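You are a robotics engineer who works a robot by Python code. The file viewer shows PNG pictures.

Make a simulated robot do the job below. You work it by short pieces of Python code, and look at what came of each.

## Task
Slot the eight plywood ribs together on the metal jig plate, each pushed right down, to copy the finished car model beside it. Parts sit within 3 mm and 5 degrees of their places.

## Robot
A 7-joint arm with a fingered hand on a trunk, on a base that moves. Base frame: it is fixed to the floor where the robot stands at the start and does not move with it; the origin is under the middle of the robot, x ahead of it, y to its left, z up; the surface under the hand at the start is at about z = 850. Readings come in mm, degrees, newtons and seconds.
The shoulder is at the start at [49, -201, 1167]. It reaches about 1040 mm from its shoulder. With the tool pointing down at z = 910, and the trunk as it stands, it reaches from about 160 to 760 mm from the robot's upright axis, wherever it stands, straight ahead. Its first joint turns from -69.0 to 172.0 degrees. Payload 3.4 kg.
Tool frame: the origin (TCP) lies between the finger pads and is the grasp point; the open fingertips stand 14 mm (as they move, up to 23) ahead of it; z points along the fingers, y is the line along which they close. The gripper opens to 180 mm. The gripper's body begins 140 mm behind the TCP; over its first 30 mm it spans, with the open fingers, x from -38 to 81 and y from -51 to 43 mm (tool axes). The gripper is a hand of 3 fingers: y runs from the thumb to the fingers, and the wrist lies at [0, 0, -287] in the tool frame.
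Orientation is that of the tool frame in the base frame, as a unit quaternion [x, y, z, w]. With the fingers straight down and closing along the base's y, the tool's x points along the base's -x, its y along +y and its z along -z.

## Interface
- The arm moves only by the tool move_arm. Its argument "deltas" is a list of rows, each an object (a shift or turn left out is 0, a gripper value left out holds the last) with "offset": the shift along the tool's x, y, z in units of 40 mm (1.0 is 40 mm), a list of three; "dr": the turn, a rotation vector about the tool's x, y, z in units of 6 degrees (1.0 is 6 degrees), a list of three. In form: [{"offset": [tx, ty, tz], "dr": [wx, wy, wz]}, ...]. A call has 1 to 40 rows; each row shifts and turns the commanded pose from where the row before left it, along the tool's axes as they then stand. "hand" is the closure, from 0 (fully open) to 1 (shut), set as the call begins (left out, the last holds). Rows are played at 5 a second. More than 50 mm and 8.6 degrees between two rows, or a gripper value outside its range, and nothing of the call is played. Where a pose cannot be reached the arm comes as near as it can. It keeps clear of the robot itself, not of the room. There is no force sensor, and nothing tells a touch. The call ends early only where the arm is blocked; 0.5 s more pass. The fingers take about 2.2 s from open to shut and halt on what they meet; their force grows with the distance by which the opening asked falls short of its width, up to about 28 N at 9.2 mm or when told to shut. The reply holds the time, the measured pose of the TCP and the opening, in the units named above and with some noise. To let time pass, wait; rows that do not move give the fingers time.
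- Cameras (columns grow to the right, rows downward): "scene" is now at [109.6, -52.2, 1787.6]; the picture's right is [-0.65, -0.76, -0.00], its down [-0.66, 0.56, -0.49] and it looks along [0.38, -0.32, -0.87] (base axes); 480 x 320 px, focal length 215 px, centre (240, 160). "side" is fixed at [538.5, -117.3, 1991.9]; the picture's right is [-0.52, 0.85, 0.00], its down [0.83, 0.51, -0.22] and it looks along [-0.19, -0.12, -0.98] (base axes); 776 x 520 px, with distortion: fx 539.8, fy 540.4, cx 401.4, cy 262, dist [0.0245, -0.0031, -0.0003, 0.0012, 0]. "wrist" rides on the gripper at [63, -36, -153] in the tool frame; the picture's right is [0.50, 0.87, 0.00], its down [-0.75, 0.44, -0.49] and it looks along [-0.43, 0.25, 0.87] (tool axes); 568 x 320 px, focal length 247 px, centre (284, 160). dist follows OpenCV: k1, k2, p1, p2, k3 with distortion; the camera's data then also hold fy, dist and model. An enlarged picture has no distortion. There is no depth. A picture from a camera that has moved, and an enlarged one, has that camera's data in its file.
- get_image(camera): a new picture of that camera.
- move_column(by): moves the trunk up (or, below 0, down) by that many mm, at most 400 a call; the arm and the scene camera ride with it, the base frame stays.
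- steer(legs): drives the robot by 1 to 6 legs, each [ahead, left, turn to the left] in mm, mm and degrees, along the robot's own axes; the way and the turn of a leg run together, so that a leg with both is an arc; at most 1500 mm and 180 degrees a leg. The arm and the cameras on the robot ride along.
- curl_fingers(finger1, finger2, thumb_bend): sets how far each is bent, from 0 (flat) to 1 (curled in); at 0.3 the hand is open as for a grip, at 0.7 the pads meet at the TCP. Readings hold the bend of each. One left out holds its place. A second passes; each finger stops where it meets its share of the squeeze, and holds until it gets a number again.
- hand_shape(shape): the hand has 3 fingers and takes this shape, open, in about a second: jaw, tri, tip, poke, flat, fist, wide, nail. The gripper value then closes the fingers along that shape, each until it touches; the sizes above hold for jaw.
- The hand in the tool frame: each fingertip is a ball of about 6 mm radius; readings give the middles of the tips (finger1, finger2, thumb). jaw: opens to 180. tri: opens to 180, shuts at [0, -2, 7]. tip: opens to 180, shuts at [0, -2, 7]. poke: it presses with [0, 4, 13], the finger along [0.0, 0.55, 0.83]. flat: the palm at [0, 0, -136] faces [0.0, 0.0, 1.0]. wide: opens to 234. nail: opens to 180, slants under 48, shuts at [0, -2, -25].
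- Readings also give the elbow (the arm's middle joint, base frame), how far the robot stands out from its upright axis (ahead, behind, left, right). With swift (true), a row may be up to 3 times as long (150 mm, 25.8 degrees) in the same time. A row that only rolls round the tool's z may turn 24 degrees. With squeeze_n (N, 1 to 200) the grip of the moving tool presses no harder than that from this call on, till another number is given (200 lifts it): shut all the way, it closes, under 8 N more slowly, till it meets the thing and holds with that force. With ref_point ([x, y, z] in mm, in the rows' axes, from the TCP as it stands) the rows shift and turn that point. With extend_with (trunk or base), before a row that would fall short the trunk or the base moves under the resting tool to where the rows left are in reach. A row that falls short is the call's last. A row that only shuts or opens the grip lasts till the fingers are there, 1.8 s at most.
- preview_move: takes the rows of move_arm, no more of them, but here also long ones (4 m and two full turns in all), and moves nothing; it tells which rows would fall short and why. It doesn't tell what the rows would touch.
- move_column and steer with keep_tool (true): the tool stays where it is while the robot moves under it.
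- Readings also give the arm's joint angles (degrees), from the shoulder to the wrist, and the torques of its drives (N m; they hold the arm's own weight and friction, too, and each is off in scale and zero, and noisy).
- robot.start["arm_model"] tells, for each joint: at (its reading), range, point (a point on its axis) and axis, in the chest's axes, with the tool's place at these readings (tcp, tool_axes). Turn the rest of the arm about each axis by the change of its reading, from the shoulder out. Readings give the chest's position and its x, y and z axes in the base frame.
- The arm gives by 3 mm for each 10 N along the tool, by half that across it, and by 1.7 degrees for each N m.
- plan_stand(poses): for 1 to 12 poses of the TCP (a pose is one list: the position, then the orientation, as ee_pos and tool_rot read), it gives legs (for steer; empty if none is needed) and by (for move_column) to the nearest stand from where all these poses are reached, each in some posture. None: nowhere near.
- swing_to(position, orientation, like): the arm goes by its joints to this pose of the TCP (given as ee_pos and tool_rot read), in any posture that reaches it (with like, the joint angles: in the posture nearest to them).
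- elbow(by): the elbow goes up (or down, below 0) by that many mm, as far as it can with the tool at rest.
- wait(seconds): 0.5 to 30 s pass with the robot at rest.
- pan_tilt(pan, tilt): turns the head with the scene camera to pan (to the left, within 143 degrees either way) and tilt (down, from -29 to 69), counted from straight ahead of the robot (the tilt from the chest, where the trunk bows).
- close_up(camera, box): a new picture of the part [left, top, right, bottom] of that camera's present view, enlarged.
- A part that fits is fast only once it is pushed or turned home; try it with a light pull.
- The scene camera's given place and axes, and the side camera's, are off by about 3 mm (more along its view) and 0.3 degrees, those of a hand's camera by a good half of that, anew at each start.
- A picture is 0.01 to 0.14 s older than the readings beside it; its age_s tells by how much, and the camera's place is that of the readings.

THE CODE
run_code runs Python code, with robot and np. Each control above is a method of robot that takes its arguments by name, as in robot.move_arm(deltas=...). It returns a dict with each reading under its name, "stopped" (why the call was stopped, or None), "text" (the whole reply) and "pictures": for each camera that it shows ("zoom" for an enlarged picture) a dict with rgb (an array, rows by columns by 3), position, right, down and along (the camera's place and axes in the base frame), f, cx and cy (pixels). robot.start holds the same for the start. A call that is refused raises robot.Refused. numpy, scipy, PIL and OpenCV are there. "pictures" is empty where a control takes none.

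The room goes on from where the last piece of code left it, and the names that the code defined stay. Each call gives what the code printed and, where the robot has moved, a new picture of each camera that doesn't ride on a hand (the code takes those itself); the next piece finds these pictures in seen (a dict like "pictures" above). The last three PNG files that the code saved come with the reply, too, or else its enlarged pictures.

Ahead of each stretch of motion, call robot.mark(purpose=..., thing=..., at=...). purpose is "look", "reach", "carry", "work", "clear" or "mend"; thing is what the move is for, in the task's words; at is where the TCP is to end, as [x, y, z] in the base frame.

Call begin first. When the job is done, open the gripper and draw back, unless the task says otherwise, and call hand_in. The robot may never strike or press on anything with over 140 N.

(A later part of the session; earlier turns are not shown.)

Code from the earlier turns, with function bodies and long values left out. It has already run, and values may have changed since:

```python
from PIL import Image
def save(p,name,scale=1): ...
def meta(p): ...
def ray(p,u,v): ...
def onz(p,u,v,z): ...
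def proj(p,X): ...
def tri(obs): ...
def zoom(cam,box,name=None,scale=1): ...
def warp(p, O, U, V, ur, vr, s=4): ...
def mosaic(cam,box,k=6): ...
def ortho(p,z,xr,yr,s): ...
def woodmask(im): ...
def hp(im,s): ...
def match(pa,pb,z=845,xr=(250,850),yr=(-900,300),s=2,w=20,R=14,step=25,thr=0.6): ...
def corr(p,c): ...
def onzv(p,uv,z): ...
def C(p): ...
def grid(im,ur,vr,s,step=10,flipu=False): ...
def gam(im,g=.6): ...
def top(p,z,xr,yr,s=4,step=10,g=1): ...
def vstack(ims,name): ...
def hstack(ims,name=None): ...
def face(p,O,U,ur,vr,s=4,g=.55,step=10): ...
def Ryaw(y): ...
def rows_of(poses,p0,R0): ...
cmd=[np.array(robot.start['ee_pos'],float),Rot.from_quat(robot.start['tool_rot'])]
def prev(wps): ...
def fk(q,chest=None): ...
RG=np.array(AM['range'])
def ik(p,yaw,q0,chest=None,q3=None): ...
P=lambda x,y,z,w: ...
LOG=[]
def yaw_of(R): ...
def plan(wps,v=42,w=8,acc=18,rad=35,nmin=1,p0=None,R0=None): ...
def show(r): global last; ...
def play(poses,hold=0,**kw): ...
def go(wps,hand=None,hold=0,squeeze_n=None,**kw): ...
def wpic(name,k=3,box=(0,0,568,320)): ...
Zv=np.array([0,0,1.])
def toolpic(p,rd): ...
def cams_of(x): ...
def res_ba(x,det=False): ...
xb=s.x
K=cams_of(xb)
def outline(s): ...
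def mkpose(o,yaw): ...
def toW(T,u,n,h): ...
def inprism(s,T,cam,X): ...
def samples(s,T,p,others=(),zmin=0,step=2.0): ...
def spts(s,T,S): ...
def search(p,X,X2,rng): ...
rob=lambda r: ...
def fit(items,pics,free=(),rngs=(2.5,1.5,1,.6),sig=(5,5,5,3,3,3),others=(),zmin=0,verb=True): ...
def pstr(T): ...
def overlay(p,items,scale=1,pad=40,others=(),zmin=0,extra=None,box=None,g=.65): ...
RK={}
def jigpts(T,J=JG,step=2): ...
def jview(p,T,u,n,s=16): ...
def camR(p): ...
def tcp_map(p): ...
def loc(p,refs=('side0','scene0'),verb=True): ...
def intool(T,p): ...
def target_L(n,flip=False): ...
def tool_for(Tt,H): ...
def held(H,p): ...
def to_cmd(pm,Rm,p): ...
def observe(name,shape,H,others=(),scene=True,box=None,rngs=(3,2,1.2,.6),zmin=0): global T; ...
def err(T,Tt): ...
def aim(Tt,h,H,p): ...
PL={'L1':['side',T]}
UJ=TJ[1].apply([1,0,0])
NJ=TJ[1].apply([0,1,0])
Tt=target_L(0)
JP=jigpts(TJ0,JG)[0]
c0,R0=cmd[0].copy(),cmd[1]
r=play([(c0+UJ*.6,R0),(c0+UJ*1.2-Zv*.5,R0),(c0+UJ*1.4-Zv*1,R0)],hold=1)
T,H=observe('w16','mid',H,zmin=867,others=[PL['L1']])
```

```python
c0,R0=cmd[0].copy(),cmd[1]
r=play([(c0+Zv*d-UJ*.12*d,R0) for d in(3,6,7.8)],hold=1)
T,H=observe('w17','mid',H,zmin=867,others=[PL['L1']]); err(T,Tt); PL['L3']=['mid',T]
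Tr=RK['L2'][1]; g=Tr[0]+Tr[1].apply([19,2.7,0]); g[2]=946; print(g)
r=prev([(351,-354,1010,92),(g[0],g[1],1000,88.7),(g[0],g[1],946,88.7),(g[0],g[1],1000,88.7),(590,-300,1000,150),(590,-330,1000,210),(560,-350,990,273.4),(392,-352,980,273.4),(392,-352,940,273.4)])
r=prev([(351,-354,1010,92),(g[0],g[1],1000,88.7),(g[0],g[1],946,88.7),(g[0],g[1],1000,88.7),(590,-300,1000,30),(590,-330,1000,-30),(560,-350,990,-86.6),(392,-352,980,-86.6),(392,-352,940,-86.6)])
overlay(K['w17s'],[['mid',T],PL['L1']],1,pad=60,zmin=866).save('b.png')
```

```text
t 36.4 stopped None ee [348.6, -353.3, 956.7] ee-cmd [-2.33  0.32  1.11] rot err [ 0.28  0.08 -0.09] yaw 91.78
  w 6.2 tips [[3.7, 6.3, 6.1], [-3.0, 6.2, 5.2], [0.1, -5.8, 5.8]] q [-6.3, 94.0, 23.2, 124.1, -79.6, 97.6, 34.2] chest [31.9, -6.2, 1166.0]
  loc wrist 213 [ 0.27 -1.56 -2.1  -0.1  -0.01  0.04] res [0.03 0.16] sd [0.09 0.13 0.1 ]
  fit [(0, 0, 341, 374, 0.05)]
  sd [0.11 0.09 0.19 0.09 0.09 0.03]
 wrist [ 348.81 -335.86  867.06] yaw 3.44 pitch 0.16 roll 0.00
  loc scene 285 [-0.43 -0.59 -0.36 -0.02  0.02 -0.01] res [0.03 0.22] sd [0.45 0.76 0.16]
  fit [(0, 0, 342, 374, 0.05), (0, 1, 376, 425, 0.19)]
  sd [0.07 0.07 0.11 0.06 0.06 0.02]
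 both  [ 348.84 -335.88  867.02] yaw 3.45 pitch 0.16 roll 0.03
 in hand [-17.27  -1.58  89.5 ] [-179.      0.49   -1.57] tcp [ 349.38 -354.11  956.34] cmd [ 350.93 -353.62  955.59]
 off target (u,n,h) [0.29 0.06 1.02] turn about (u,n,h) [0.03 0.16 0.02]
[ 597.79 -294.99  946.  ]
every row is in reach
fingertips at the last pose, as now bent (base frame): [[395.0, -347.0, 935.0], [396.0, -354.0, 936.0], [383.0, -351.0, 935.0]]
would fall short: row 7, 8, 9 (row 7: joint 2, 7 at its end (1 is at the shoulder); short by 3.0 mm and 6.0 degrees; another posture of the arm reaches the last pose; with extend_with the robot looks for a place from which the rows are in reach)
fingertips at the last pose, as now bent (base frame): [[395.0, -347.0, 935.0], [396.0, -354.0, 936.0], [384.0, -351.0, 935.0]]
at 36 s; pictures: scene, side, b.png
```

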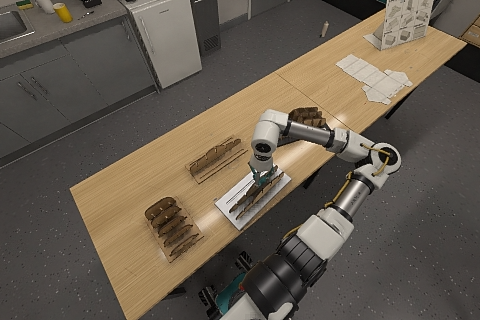

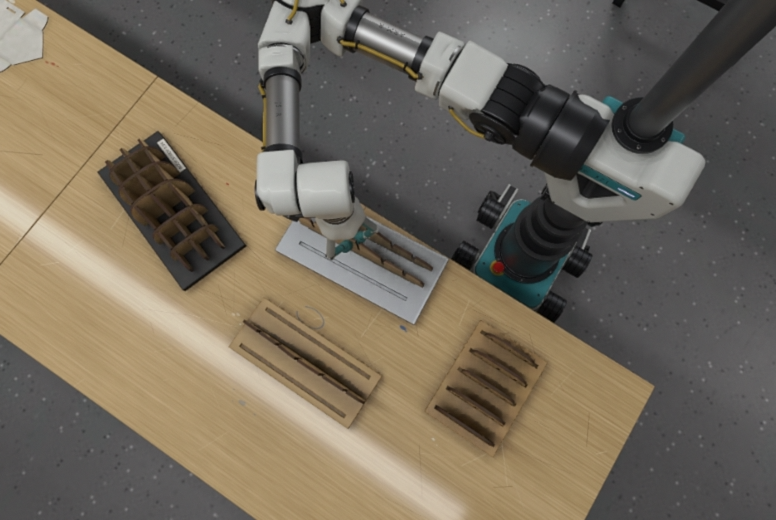

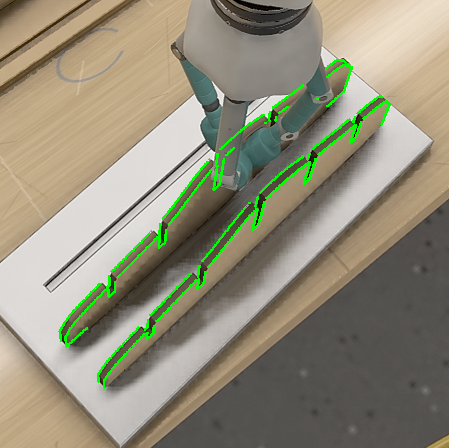

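```python
c0,R0=cmd[0].copy(),cmd[1]
r=play([(c0-Zv*d,R0) for d in(1.5,3)])
robot.mark(purpose='clear',thing='centre long rib',at=list(cmd[0]+Zv*55))
r=play([],hold=1,hand=0.84)
Rg=Ryaw(88.7); OFF=np.array([1.2,-.5,-.6])
robot.mark(purpose='reach',thing='reversed side rib',at=list(g))
up=cmd[0].copy(); up[2]=1010
ps=plan([(up,cmd[1]),(g+OFF+Zv*55,Rg),(g+OFF+Zv*20,Rg)],v=42,acc=12,rad=22)[:-1]
ps+=plan([(g+OFF,Rg)],v=9,acc=7,p0=ps[-1][0],R0=ps[-1][1])
print(len(ps)); r=play(ps)
K['w18']=loc(wpic('w18')); print(tcp_map(K['w18'])[0],g)
K['s18']=loc(mosaic('scene',[195,140,310,240])); K['d18']=corr(mosaic('side',[255,170,470,335]),xb[:6])
Ts=fit([PL['L1'],['mid',target_L(0)]],[K['s18'],K['d18'],K['w18']],zmin=867,rngs=(1.5,1,.6)); PL['L1'][1],PL['L3'][1]=Ts
err(Ts[0],target_L(-40));err(Ts[1],target_L(0))
overlay(K['w18'],[RK['L2']],1,zmin=863).save('a.png'); overlay(K['d18'],[PL['L1'],PL['L3']],1.3,zmin=866).save('b.png')
```

```text
t 36.9 stopped None ee [347.8, -353.1, 954.7] ee-cmd [-3.13  0.52  2.11] rot err [ 0.28  0.08 -0.09] yaw 91.78
  w 6.2 tips [[3.7, 6.3, 6.1], [-3.0, 6.2, 5.2], [0.1, -5.8, 5.8]] q [-6.4, 94.0, 23.1, 124.2, -79.7, 97.4, 34.3] chest [31.8, -6.4, 1166.2]
t 38.3 stopped None ee [346.3, -352.4, 954.0] ee-cmd [-4.63  1.22  1.41] rot err [ 0.28  0.08 -0.09] yaw 91.78
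  w 28.5 tips [[17.9, 10.1, 6.7], [-17.5, 9.2, 7.3], [0.4, -19.8, 6.5]] q [-6.4, 94.0, 23.0, 124.3, -79.7, 97.3, 34.4] chest [31.8, -6.4, 1166.1]
15
t 41.7 stopped None ee [596.7, -294.6, 946.2] ee-cmd [-2.29  0.89  0.8 ] rot err [-0.08  0.24  0.17] yaw 88.87
  w 28.8 tips [[17.9, 10.1, 6.7], [-17.8, 10.4, 7.5], [0.4, -19.8, 6.5]] q [-44.2, 136.8, 35.2, 84.2, -58.0, 71.5, 22.9] chest [32.8, -6.5, 1167.0]
  loc wrist 401 [ 0.24 -0.29 -0.74 -0.09 -0.16 -0.07] res [0.03 0.23] sd [0.05 0.05 0.03]
[ 597.32 -294.55  946.14] [ 597.79 -294.99  946.  ]
  loc scene 256 [-0.55 -0.81 -0.43 -0.04  0.03 -0.01] res [0.03 0.13] sd [0.6 1.  0.2]
  fit [(0, 0, 501, 503, 0.12), (0, 1, 533, 539, 0.06), (0, 2, 96, 132, 0.11), (1, 0, 530, 534, 0.16), (1, 1, 490, 559, 0.11), (1, 2, 154, 184, 0.15)]
 off target (u,n,h) [ 0.25 -0.03 -0.03] turn about (u,n,h) [-0.09  0.02 -0.  ]
 off target (u,n,h) [ 0.11 -0.16  0.08] turn about (u,n,h) [-0.09  0.   -0.05]
at 42 s; pictures: scene, side, a.png, b.png
```

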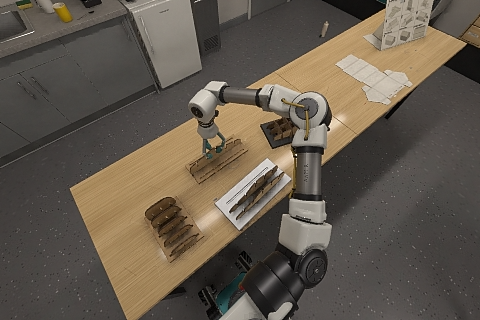

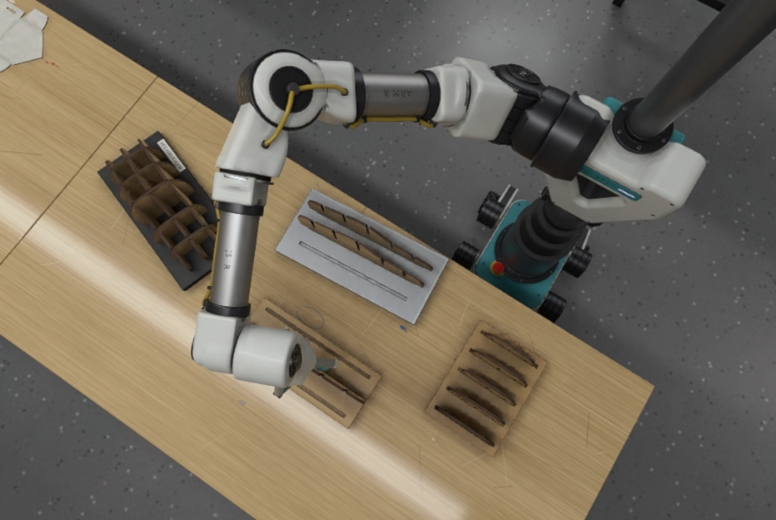

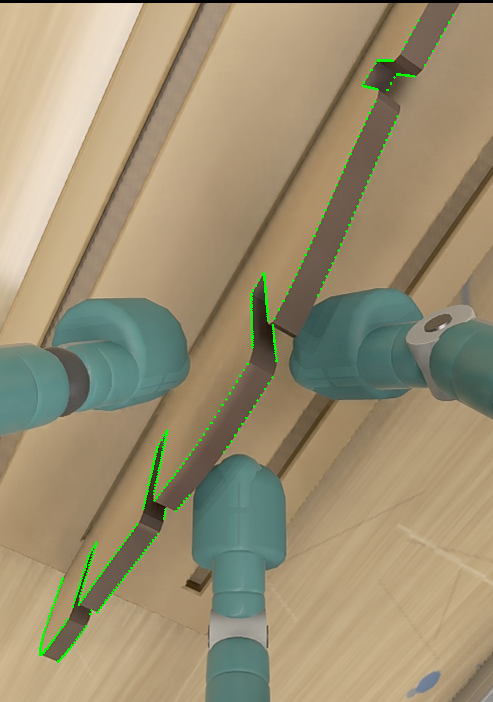

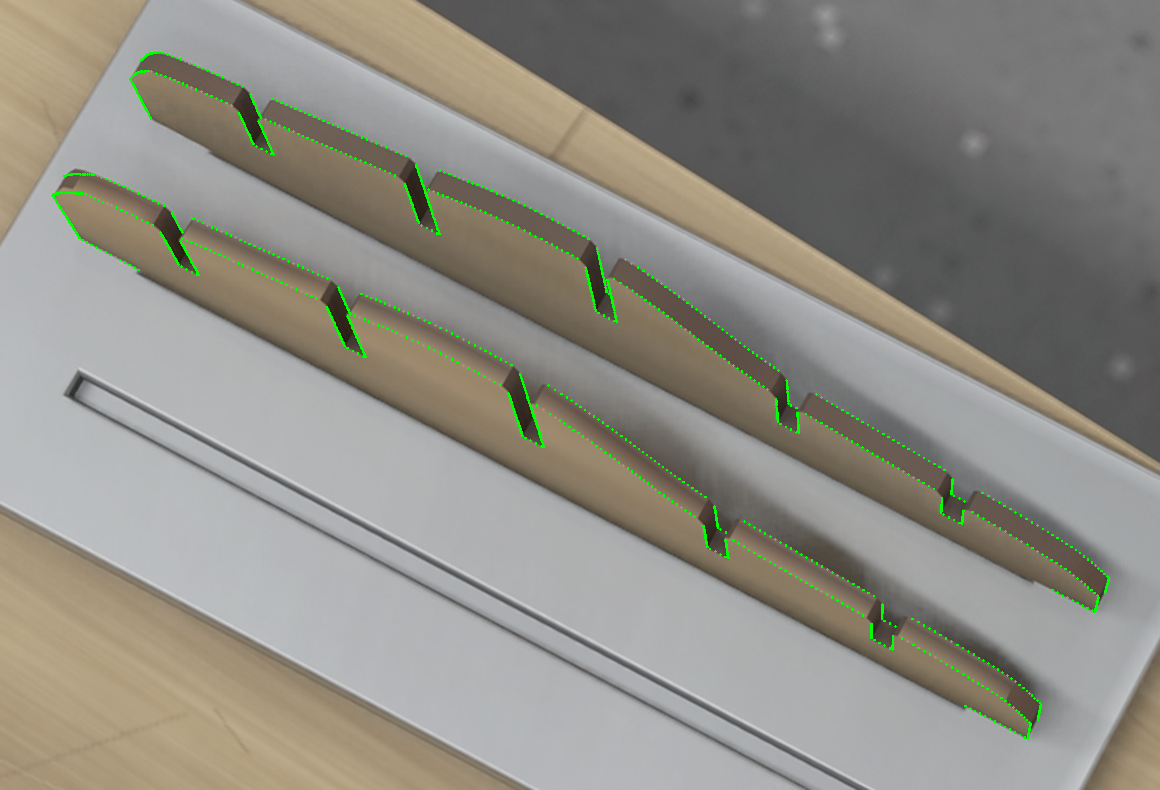

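```python
r=play([],hold=1,hand=1.0)
K['w19']=loc(wpic('w19',2))
T,=fit([RK['L2']],[K['w19']],zmin=863); print(pstr(T)); H=intool(T,K['w19']); print(H[0],H[1].as_euler('xyz',degrees=True))
Tt=target_L(40); Tt[0]=Tt[0]+UJ*.25
pm,Rm=tool_for([Tt[0]+Zv*17,Tt[1]],H); OJ=np.array([1.7,.4,-1.0])
robot.mark(purpose='carry',thing='reversed side rib',at=list(pm-Zv*17))
pc,Rc=pm+OJ,Ryaw(yaw_of(Rm)); print(pc,yaw_of(Rm))
c0=cmd[0].copy()
ps=[(c0+Zv*d,cmd[1]) for d in(3,9,18)]
ps+=plan([(c0+Zv*30,Ryaw(91)),([585,-310,990],Ryaw(150)),([555,-327,990],Ryaw(212)),([470,-345,987],Ryaw(263)),(pc+Zv*14+NJ*3,Rc),(pc,Rc)],v=36,w=8.2,acc=10,rad=25,p0=ps[-1][0])
print(len(ps)); print(robot.preview_move(deltas=rows_of(ps,*cmd))['text'])
```

```text
t 43.2 stopped None ee [596.7, -294.6, 946.0] ee-cmd [-2.29  0.89  0.6 ] rot err [-0.08  0.24  0.17] yaw 88.87
  w 6.9 tips [[3.6, 3.8, 6.6], [-4.6, 4.1, 6.2], [1.0, -10.2, 6.9]] q [-44.2, 136.8, 35.2, 84.2, -58.1, 71.5, 22.9] chest [32.8, -6.4, 1167.0]
  loc wrist 388 [ 0.29 -0.19 -0.81 -0.09 -0.17 -0.07] res [0.04 0.36] sd [0.05 0.05 0.03]
  fit [(0, 0, 342, 343, 0.04)]
  sd [0.13 0.11 0.29 0.1  0.15 0.03]
[ 599.75 -313.62  862.33] yaw 178.75 pitch -0.06 roll 0.45
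[18.81 -3.13 83.72] [-179.71    0.15 -179.83]
[ 395.15 -351.82  965.66] -86.39988068875641
31
every row is in reach
fingertips at the last pose, as now bent (base frame): [[396.0, -346.0, 960.0], [397.0, -354.0, 961.0], [383.0, -351.0, 960.0]]
at 43 s; pictures: scene, side, 518_zoom.png, 519_zoom.png, 520_zoom.png
```

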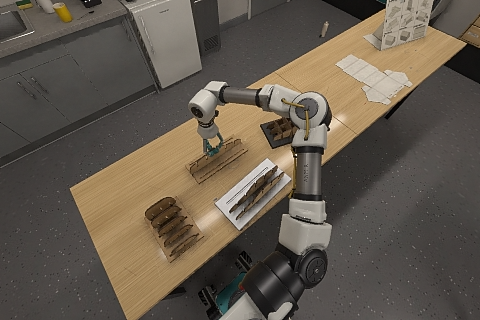

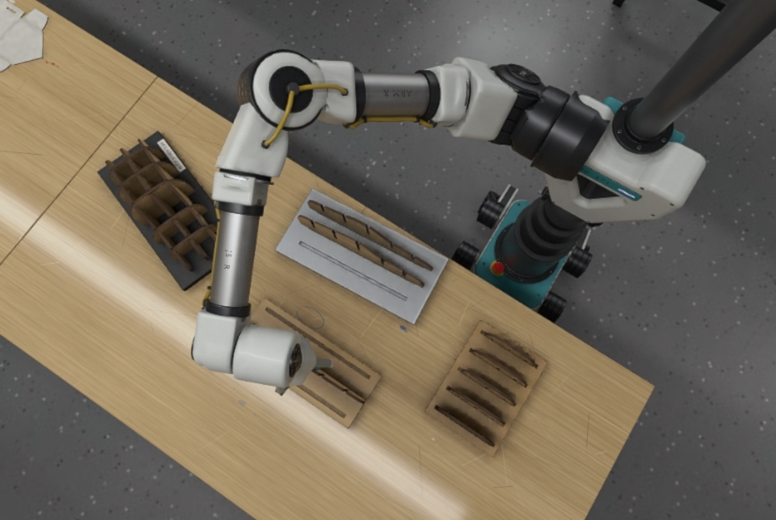

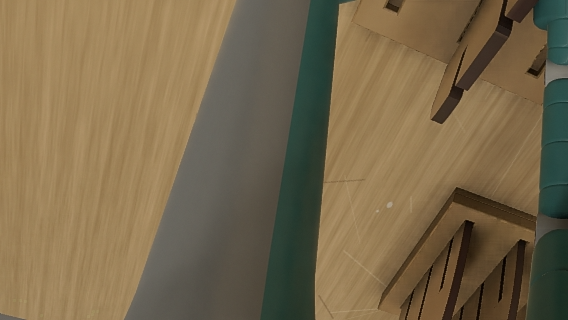

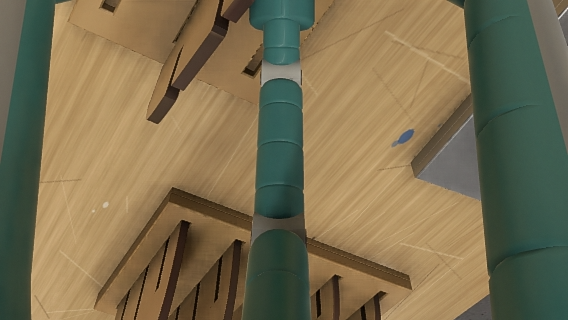

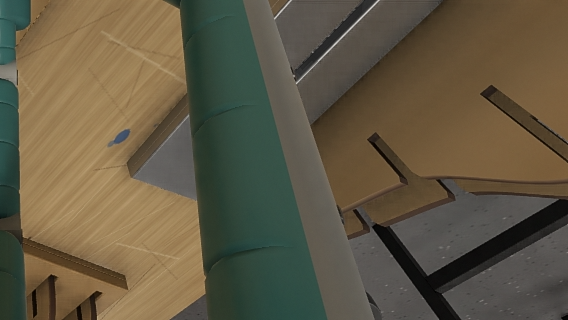

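```python
r=play(ps,hold=1)
oth=[PL['L1'],PL['L3']]
T,H=observe('w20','side',H,rngs=(6,4,3,2,1.2,.6),others=oth); err(T,Tt)
overlay(K['w20'],[['side',T]]+oth,1.2,pad=100,extra=JP,zmin=866).save('a.png'); overlay(K['w20s'],[['side',T]]+oth,2,pad=60,zmin=866).save('b.png')
```

```text
t 50.0 stopped None ee [392.2, -350.7, 966.4] ee-cmd [-2.95  1.12  0.74] rot err [ 0.4   0.26 -0.11] yaw -86.51
  w 7.8 tips [[2.7, 4.0, 6.1], [-2.8, 3.9, 5.1], [-0.1, -7.7, 4.9]] q [-34.2, 99.7, 49.2, 117.6, -79.1, 94.7, -148.5] chest [31.6, -6.4, 1170.6]
  loc wrist 229 [ 2.96  1.5  -0.27 -0.07  0.08 -0.16] res [0.04 0.28] sd [0.08 0.15 0.1 ]
  fit [(0, 0, 419, 419, 0.11)]
  sd [0.11 0.05 0.21 0.05 0.12 0.02]
 wrist [ 386.57 -334.42  882.96] yaw 3.40 pitch -1.30 roll -2.70
  loc scene 278 [ 0.13 -0.48 -0.13 -0.03 -0.01 -0.01] res [0.02 0.22] sd [0.42 0.76 0.16]
  fit [(0, 0, 419, 421, 0.06), (0, 1, 583, 609, 0.12)]
  sd [0.07 0.04 0.15 0.03 0.08 0.02]
 both  [ 387.2  -334.34  883.67] yaw 3.33 pitch -1.37 roll -2.11
 in hand [16.91 -4.73 83.07] [ 178.23    1.69 -179.87] tcp [ 393.46 -351.37  966.61] cmd [ 395.15 -351.82  965.66]
 off target (u,n,h) [ 0.79 -1.55 17.67] turn about (u,n,h) [-2.11 -1.36 -0.13]
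at 50 s; pictures: scene, side, a.png, b.png
```

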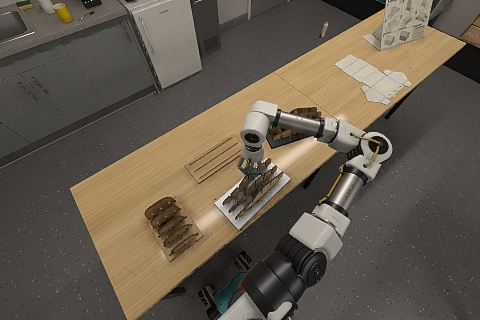

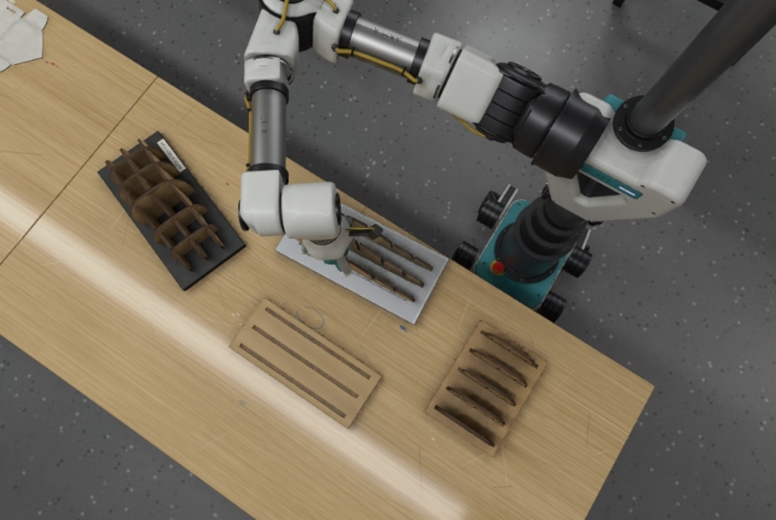

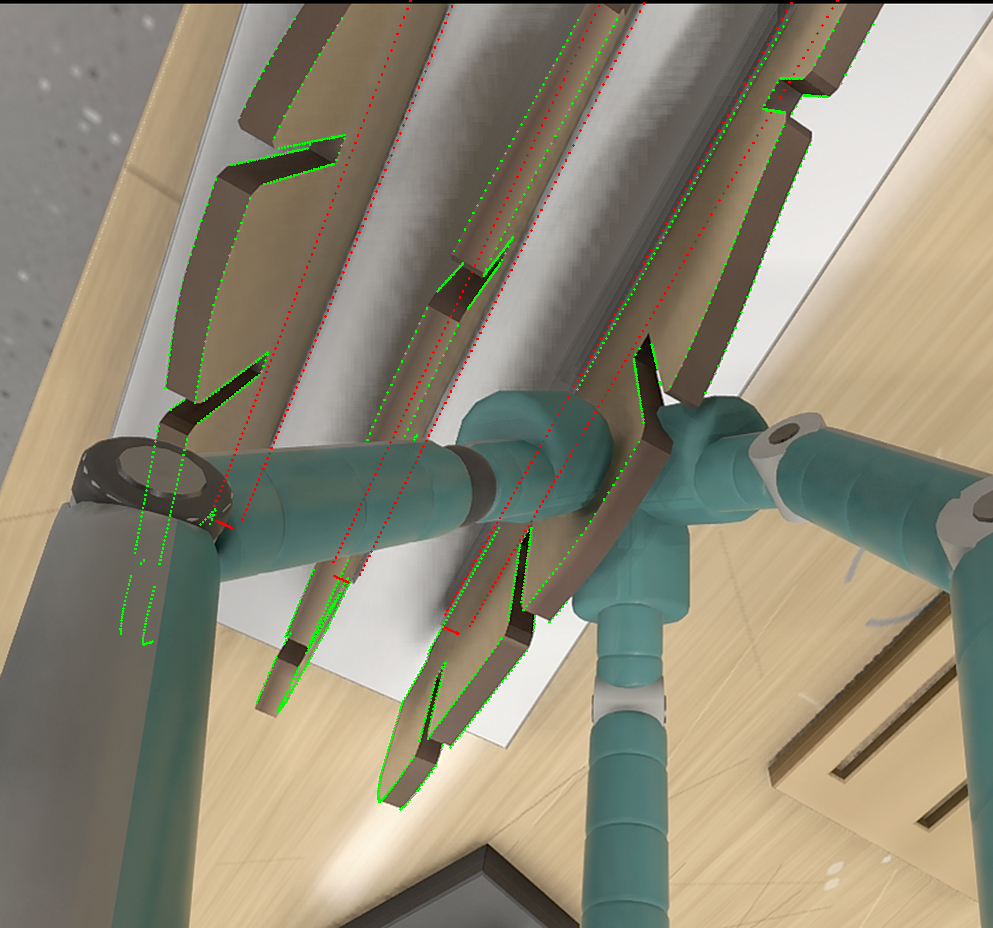

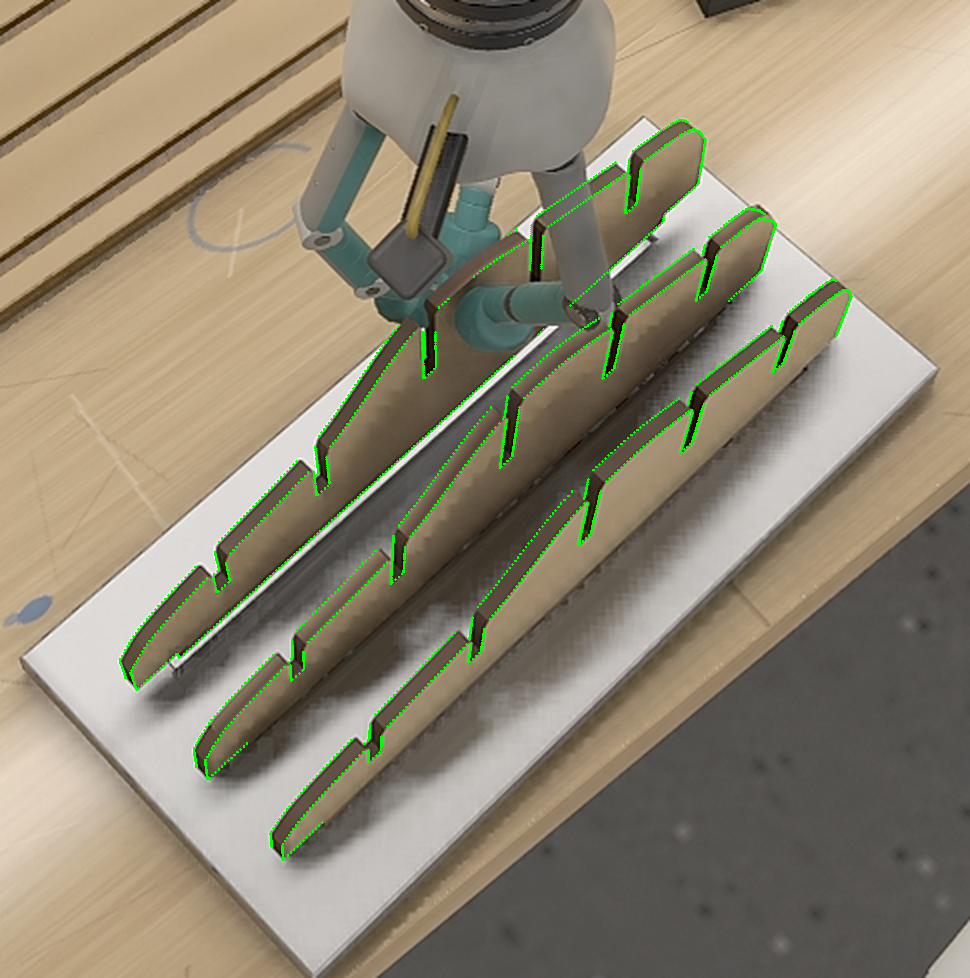

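```python
r=go([aim(Tt,8.8,H,K['w20'])],v=5,acc=3,hold=1)
T,H=observe('w21','side',H,others=oth,rngs=(1.5,1,.6)); err(T,Tt)
overlay(K['w21'],[['side',T]],1.7,pad=60,extra=JP,zmin=866).save('a.png')
```

```text
t 51.2 stopped None ee [391.9, -352.7, 957.3] ee-cmd [-1.86  0.37  0.82] rot err [ 0.12  0.06 -0.32] yaw -86.57
  w 7.8 tips [[2.7, 4.0, 6.1], [-2.8, 3.9, 5.1], [-0.1, -7.7, 4.9]] q [-33.8, 96.4, 48.9, 119.4, -81.1, 93.3, -149.1] chest [31.5, -6.5, 1170.6]
  loc wrist 275 [ 3.25  1.09  0.48 -0.06  0.07 -0.1 ] res [0.03 0.24] sd [0.07 0.11 0.11]
  fit [(0, 0, 423, 426, 0.05)]
  sd [0.09 0.05 0.2  0.04 0.11 0.02]
 wrist [ 389.54 -333.29  874.16] yaw 3.28 pitch -0.20 roll 0.12
  loc scene 281 [-0.38 -0.68 -0.26 -0.04  0.01 -0.02] res [0.02 0.18] sd [0.42 0.74 0.15]
  fit [(0, 0, 421, 425, 0.05), (0, 1, 565, 599, 0.14)]
  sd [0.07 0.04 0.16 0.03 0.08 0.02]
 both  [ 389.53 -333.33  874.23] yaw 3.28 pitch -0.22 roll 0.12
 in hand [16.8  -4.88 83.19] [ 178.1     1.76 -179.9 ] tcp [ 392.6  -352.21  957.06] cmd [ 393.76 -353.07  956.48]
 off target (u,n,h) [-0.08  0.83  8.23] turn about (u,n,h) [ 0.12 -0.22 -0.15]
at 51 s; pictures: scene, side, a.png
```

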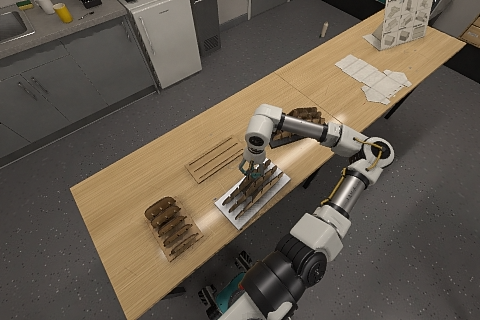

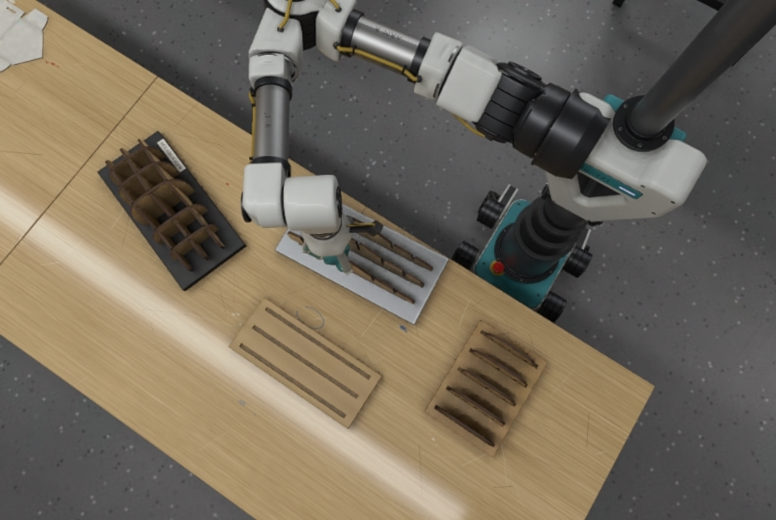

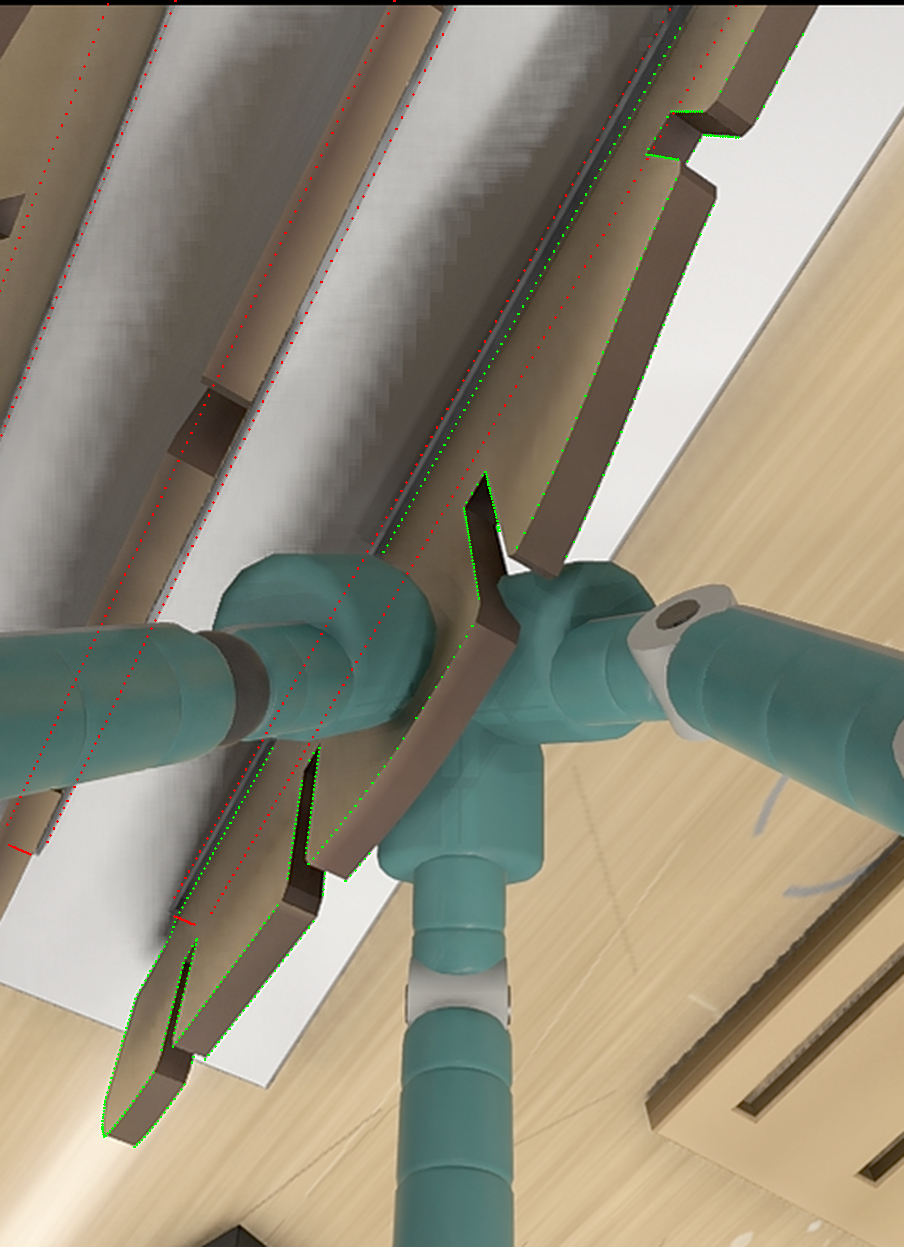

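```python
robot.mark(purpose='work',thing='reversed side rib',at=list(tool_for(Tt,H)[0]))
r=go([aim(Tt,6.6,H,K['w21']),aim(Tt,-3.5,H,K['w21'])],v=2.2,acc=1.5,rad=.5,hold=1)
print(r['joint torques'],LOG[-2]['joint torques'])
T,H=observe('w22','side',H,zmin=867,others=oth,rngs=(2,1.2,.6)); err(T,Tt)
overlay(K['w22s'],[['side',T]]+oth,2.2,pad=60,zmin=866).save('b.png')
```

```text
t 52.8 stopped None ee [390.2, -351.9, 948.5] ee-cmd [-2.99  1.6   3.83] rot err [ 0.14  0.   -0.06] yaw -86.16
  w 8.0 tips [[2.7, 4.0, 6.1], [-2.8, 3.9, 5.1], [-0.1, -7.7, 4.9]] q [-34.3, 96.0, 48.1, 119.6, -81.9, 92.4, -149.8] chest [29.4, -7.6, 1169.8]
[7.64, 11.78, 7.71, -1.98, 0.47, -0.26, -0.22] [10.29, 12.94, 11.01, -2.43, 1.07, -0.3, -0.21]
  loc wrist 264 [ 2.2   0.44  0.01 -0.03  0.06 -0.1 ] res [0.04 0.29] sd [0.07 0.12 0.11]
  fit [(0, 0, 342, 343, 0.04)]
  sd [0.09 0.09 0.21 0.09 0.1  0.02]
 wrist [ 388.26 -332.94  865.86] yaw 3.45 pitch 0.04 roll -0.18
  loc scene 273 [-0.01 -0.86 -0.11 -0.04 -0.   -0.01] res [0.02 0.18] sd [0.42 0.75 0.15]
  fit [(0, 0, 342, 343, 0.05), (0, 1, 446, 467, 0.11)]
  sd [0.08 0.08 0.17 0.07 0.09 0.02]
 both  [ 388.18 -332.97  866.01] yaw 3.47 pitch 0.11 roll -0.21
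 in hand [17.03 -5.02 82.51] [ 177.77    1.54 -179.56] tcp [ 391.6  -352.16  948.12] cmd [ 393.19 -353.5   944.67]
 off target (u,n,h) [-0.52 -0.49  0.01] turn about (u,n,h) [-0.21  0.11  0.04]
at 53 s; pictures: scene, side, b.png
```

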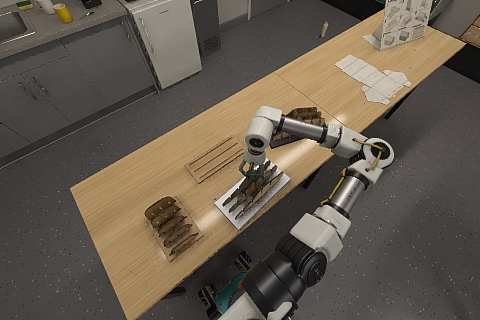

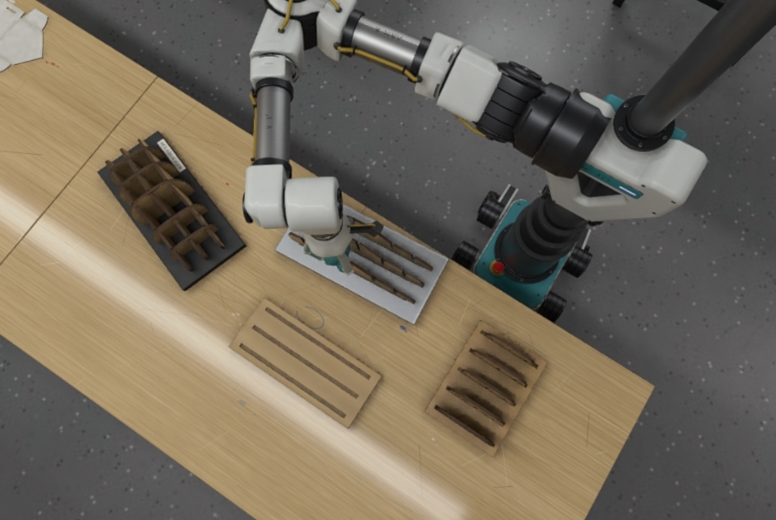

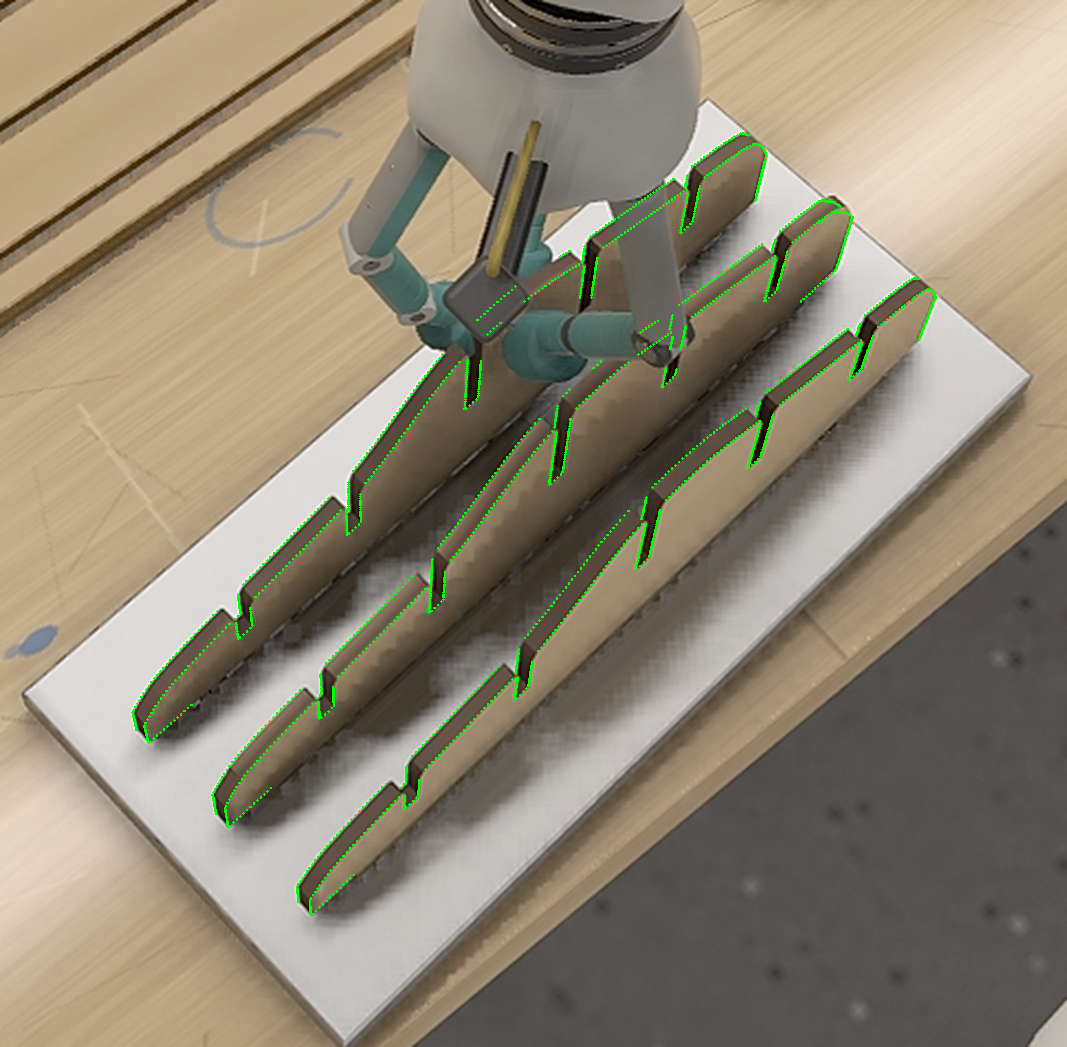

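```python
PL['L2']=['side',T]
ch=(last['chest position'],last['chest axes'])
def alt(p,yaw,q3,q0=None):
    q=np.array([130,40,q3,110,-70,80,-120.]) if q0 is None else q0
    return ik(np.array(p,float),yaw,q,ch,q3)
for tgt in[(538,28,951,268.6),(538,28,1075,268.6),(448,30,924,268.6),(448,30,1050,268.6),(357,31,900,268.6),(357,31,990,268.6),(342,-231,927,183.4),(342,-231,990,183.4),(349,-335,1075,183.4),(349,-335,975,183.4),(355,-443,950,183.4)]:
    print(tgt)
    for q3 in[-140,-120,-100,-80]:
        q,e=alt(tgt[:3],tgt[3],q3); print('  ',q.round(0),round(e,1),fk(q,ch)[2][3].round(0),'OK' if ((q>RG[:,0])&(q<RG[:,1])).all() else '')
qa,_=ik(np.array([391,-352,1030.]),273.6,np.array(last['joint angles']),ch,50); print(qa)
for q3 in[-140,-120,-100]:
    qb,_=alt((538,28,1030),268.6,q3); print(qb)
    for t in np.linspace(0,1,9):
        p,A,pts=fk(qa+(qb-qa)*t,ch); print('   ',p.round(0),A[:,2].round(2),pts[3].round(0))
Image.new('RGB',(8,8)).save('z.png')
```

```text
(538, 28, 951, 268.6)
   [ 136.    8. -140.   89.  -41.   59. -131.] 0.0 [ 355. -237. 1398.] OK
   [ 123.   16. -120.   86.  -61.   73. -121.] 0.0 [ 388. -284. 1329.] OK
   [ 109.   20. -100.   85.  -76.   86. -115.] 0.0 [ 409. -305. 1254.] OK
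   [  96.   20.  -80.   85.  -91.  100. -114.] 0.0 [ 420. -303. 1176.] OK
(538, 28, 1075, 268.6)
   [ 146.    8. -140.   83.  -31.   71. -138.] 0.0 [ 308. -235. 1451.] OK
   [ 134.   15. -120.   80.  -50.   82. -127.] 0.0 [ 352. -277. 1393.] OK
   [ 121.   18. -100.   79.  -66.   94. -120.] 0.0 [ 387. -294. 1327.] OK
   [ 108.   18.  -80.   78.  -80.  106. -116.] 0.0 [ 412. -290. 1259.] OK
(448, 30, 924, 268.6)
   [ 140.    8. -140.  105.  -44.   50. -120.] 0.0 [ 336. -237. 1423.] OK
   [ 125.   18. -120.  103.  -65.   67. -107.] 0.0 [ 380. -296. 1340.] OK
   [ 109.   23. -100.  102.  -79.   83. -101.] 0.0 [ 405. -322. 1249.] OK
   [  92.   23.  -80.  102.  -91.   99. -100.] 0.0 [ 414. -321. 1155.] OK
(448, 30, 1050, 268.6)
   [ 154.   10. -140.  102.  -30.   62. -130.] 0.0 [ 268. -246. 1482.] OK
   [ 139.   19. -120.   99.  -50.   74. -115.] 0.0 [ 329. -299. 1414.] OK
   [ 123.   22. -100.   97.  -64.   88. -106.] 0.0 [ 375. -320. 1335.] OK
   [ 107.   22.  -80.   96.  -77.  103. -101.] 0.0 [ 407. -314. 1251.] OK
(357, 31, 900, 268.6)
   [ 145.    4. -140.  120.  -46.   39. -109.] 0.0 [ 313. -212. 1448.] OK
   [ 127.   17. -120.  117.  -69.   60.  -92.] 0.0 [ 376. -285. 1352.] OK
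   [ 108.   22. -100.  116.  -82.   80.  -86.] 0.0 [ 408. -318. 1243.] OK
   [ 89.  22. -80. 116. -92.  99. -85.] 0.0 [ 414. -317. 1130.] OK
(357, 31, 990, 268.6)
   [ 158.    7. -140.  119.  -32.   47. -121.] 0.0 [ 247. -231. 1498.] OK
   [ 139.   18. -120.  116.  -55.   64. -101.] 0.0 [ 327. -297. 1417.] OK
   [ 121.   23. -100.  115.  -68.   81.  -91.] 0.0 [ 380. -323. 1321.] OK
   [102.  22. -80. 114. -79.  99. -85.] 0.0 [ 413. -316. 1217.] OK
(342, -231, 927, 183.4)
   [ 146.   64. -140.  132.  -77.   75.  -36.] 0.0 [ 183. -540. 1297.] OK
   [ 129.   69. -120.  132.  -80.   84.  -34.] 0.0 [ 190. -553. 1246.] OK
   [ 112.   71. -100.  132.  -82.   91.  -33.] 0.0 [ 196. -557. 1206.] OK
   [ 94.  71. -80. 132. -85.  97. -32.] 0.0 [ 202. -556. 1170.] OK
(342, -231, 990, 183.4)
   [ 156.   63. -140.  130.  -68.   81.  -40.] 0.0 [ 163. -537. 1322.] OK
   [ 139.   68. -120.  130.  -71.   89.  -36.] 0.0 [ 180. -549. 1273.] OK
   [ 121.   70. -100.  130.  -74.   96.  -34.] 0.0 [ 194. -553. 1234.] OK
   [104.  70. -80. 129. -76. 102. -32.] 0.0 [ 208. -552. 1198.] OK
(349, -335, 1075, 183.4)
   [ 169.   77. -140.  118.  -67.  104.  -56.] 0.0 [ 100. -572. 1265.] OK
   [ 152.   79. -120.  118.  -69.  108.  -54.] 0.0 [ 114. -576. 1241.] OK
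   [ 134.   80. -100.  118.  -70.  111.  -52.] 0.0 [ 125. -576. 1224.] OK
   [116.  80. -80. 118. -72. 114. -51.] 0.0 [ 136. -576. 1207.] OK
(349, -335, 975, 183.4)
   [ 158.   84. -140.  125.  -78.   97.  -55.] 0.0 [  97. -583. 1212.] OK
   [ 139.   85. -120.  125.  -79.   99.  -54.] 0.0 [ 101. -584. 1198.] OK
   [ 120.   86. -100.  125.  -80.  101.  -54.] 0.0 [ 104. -584. 1189.] OK
   [101.  86. -80. 125. -81. 103. -53.] 0.0 [ 107. -584. 1180.] OK
(355, -443, 950, 183.4)
   [ 164.  100. -140.  115.  -91.  110.  -74.] 0.0 [  52. -585. 1114.] OK
   [ 140.   97. -120.  115.  -89.  105.  -74.] 0.0 [  43. -588. 1142.] OK
   [ 118.   96. -100.  115.  -87.  102.  -74.] 0.0 [  39. -588. 1159.] OK
   [ 96.  96. -80. 115. -85. 100. -75.] 0.0 [  35. -588. 1174.] OK
[ -27.76  101.98   50.    114.03  -74.    100.44 -150.05]
[ 142.79    8.15 -140.     85.95  -34.18   66.51 -135.66]
    [ 391. -352. 1030.] [-0.  0. -1.] [ 121. -574. 1244.]
    [ 388. -350. 1006.] [ 0.01  0.29 -0.96] [  78. -587. 1178.]
    [ 409. -294.  988.] [ 0.01  0.58 -0.81] [  91. -580. 1100.]
    [ 439. -196.  995.] [-0.07  0.77 -0.63] [ 156. -552. 1044.]
    [ 451.  -78. 1024.] [-0.24  0.82 -0.52] [ 249. -505. 1040.]
    [ 436.   30. 1045.] [-0.4   0.73 -0.56] [ 338. -445. 1094.]
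    [ 419.   97. 1034.] [-0.44  0.53 -0.72] [ 390. -377. 1196.]
    [ 447.   99. 1007.] [-0.3   0.28 -0.91] [ 387. -306. 1319.]
    [ 538.   28. 1030.] [-0.  0. -1.] [ 325. -237. 1434.]
[ 130.34   15.88 -120.     83.13  -53.67   78.11 -124.34]
    [ 391. -352. 1030.] [-0.  0. -1.] [ 121. -574. 1244.]
    [ 391. -366. 1008.] [ 0.02  0.23 -0.97] [  80. -587. 1185.]
    [ 411. -331.  983.] [ 0.04  0.47 -0.88] [  85. -583. 1113.]
    [ 445. -254.  974.] [-0.    0.66 -0.75] [ 137. -561. 1056.]
    [ 473. -151.  988.] [-0.12  0.74 -0.66] [ 219. -523. 1038.]
    [ 480.  -47. 1010.] [-0.25  0.7  -0.67] [ 306. -471. 1071.]
    [ 475.   31. 1019.] [-0.3   0.54 -0.79] [ 371. -411. 1150.]
    [ 486.   60. 1015.] [-0.22  0.3  -0.93] [ 394. -347. 1258.]
    [ 538.   28. 1030.] [-0.  0. -1.] [ 366. -281. 1372.]
[ 117.18   19.24 -100.     81.65  -69.35   90.62 -117.9 ]
    [ 391. -352. 1030.] [-0.  0. -1.] [ 121. -574. 1244.]
    [ 392. -378. 1010.] [ 0.03  0.18 -0.98] [  80. -587. 1188.]
    [ 408. -360.  981.] [ 0.05  0.39 -0.92] [  81. -584. 1119.]
    [ 441. -301.  961.] [ 0.02  0.56 -0.83] [ 123. -565. 1060.]
    [ 477. -213.  963.] [-0.06  0.65 -0.76] [ 196. -531. 1032.]
    [ 499. -114.  981.] [-0.16  0.64 -0.75] [ 281. -484. 1046.]
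    [ 505.  -28. 1001.] [-0.22  0.51 -0.83] [ 354. -428. 1105.]
    [ 511.   23. 1013.] [-0.17  0.29 -0.94] [ 396. -365. 1196.]
    [ 538.   28. 1030.] [-0.  0. -1.] [ 396. -299. 1302.]
at 53 s; pictures: z.png
```

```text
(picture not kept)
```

```python
for q3a in(45,52):
  qa,_=ik(np.array([393,-352,1020.]),273.6,np.array(last['joint angles']),ch,q3a); print('from',qa)
  for end in[(393,-340,1050),(390,-280,1060),(400,-220,1060)]:
    for q3 in[-120,-95]:
        qb,_=alt(end,270,q3); ps_=[fk(qa+(qb-qa)*t,ch) for t in np.linspace(0,1,11)]
        print(end,qb.round(0),'min z',round(min(p[0][2] for p in ps_)),'tilt',round(max(np.degrees(np.arccos(-p[1][2,2])) for p in ps_)),'mid',ps_[5][0].round(0))
Image.new('RGB',(8,8)).save('z.png')
```

```text
from [ -24.8   102.44   45.    114.36  -74.23   98.22 -150.43]
code41:7: RuntimeWarning: invalid value encountered in arccos
  print(end,qb.round(0),'min z',round(min(p[0][2] for p in ps_)),'tilt',round(max(np.degrees(np.arccos(-p[1][2,2])) for p in ps_)),'mid',ps_[5][0].round(0))
Traceback (most recent call last):
  File "code41", line 7, in <module>
    print(end,qb.round(0),'min z',round(min(p[0][2] for p in ps_)),'tilt',round(max(np.degrees(np.arccos(-p[1][2,2])) for p in ps_)),'mid',ps_[5][0].round(0))
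                                                                          ~~~~~^^^^^^^^^^^^^^^^^^^^^^^^^^^^^^^^^^^^^^^^^^^^^^^^^^^^^
ValueError: cannot convert float NaN to integer
at 53 s; pictures: none, as the robot has not moved
```

```python
for q3a in(45,52):
  qa,_=ik(np.array([393,-352,1020.]),273.6,np.array(last['joint angles']),ch,q3a); print('from',qa)
  for end in[(393,-340,1050),(390,-280,1060),(400,-220,1060)]:
    for q3 in[-120,-95]:
        qb,_=alt(end,270,q3); ps_=[fk(qa+(qb-qa)*t,ch) for t in np.linspace(0,1,11)]
        print(end,qb.round(0),'min z',round(min(p[0][2] for p in ps_)),'tilt',round(max(np.degrees(np.arccos(min(1,-p[1][2,2]))) for p in ps_)),'mid',ps_[5][0].round(0))
```

```text
from [ -24.8   102.44   45.    114.36  -74.23   98.22 -150.43]
(393, -340, 1050) [ 145.   76. -120.  113.  -73.  103. -144.] min z 1006 tilt 11 mid [ 375. -359. 1006.]
(393, -340, 1050) [ 123.   78.  -95.  113.  -75.  108. -143.] min z 1012 tilt 9 mid [ 370. -375. 1012.]
(390, -280, 1060) [ 145.   69. -120.  116.  -68.   98. -136.] min z 1005 tilt 16 mid [ 380. -313. 1006.]
(390, -280, 1060) [ 124.   71.  -95.  116.  -71.  106. -133.] min z 1010 tilt 13 mid [ 373. -337. 1010.]
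(400, -220, 1060) [ 144.   59. -120.  116.  -64.   92. -129.] min z 1000 tilt 22 mid [ 391. -268. 1004.]
(400, -220, 1060) [ 123.   62.  -95.  116.  -69.  102. -124.] min z 1003 tilt 18 mid [ 383. -302. 1004.]
from [ -30.8   101.45   52.    114.31  -75.13   99.84 -149.95]
(393, -340, 1050) [ 145.   76. -120.  113.  -73.  103. -144.] min z 1007 tilt 11 mid [ 375. -360. 1007.]
(393, -340, 1050) [ 123.   78.  -95.  113.  -75.  108. -143.] min z 1013 tilt 9 mid [ 370. -376. 1013.]
(390, -280, 1060) [ 145.   69. -120.  116.  -68.   98. -136.] min z 1006 tilt 16 mid [ 379. -315. 1006.]
(390, -280, 1060) [ 124.   71.  -95.  116.  -71.  106. -133.] min z 1010 tilt 13 mid [ 372. -339. 1010.]
(400, -220, 1060) [ 144.   59. -120.  116.  -64.   92. -129.] min z 1000 tilt 22 mid [ 391. -269. 1004.]
(400, -220, 1060) [ 123.   62.  -95.  116.  -69.  102. -124.] min z 1003 tilt 18 mid [ 383. -304. 1004.]
at 53 s; pictures: none, as the robot has not moved
```

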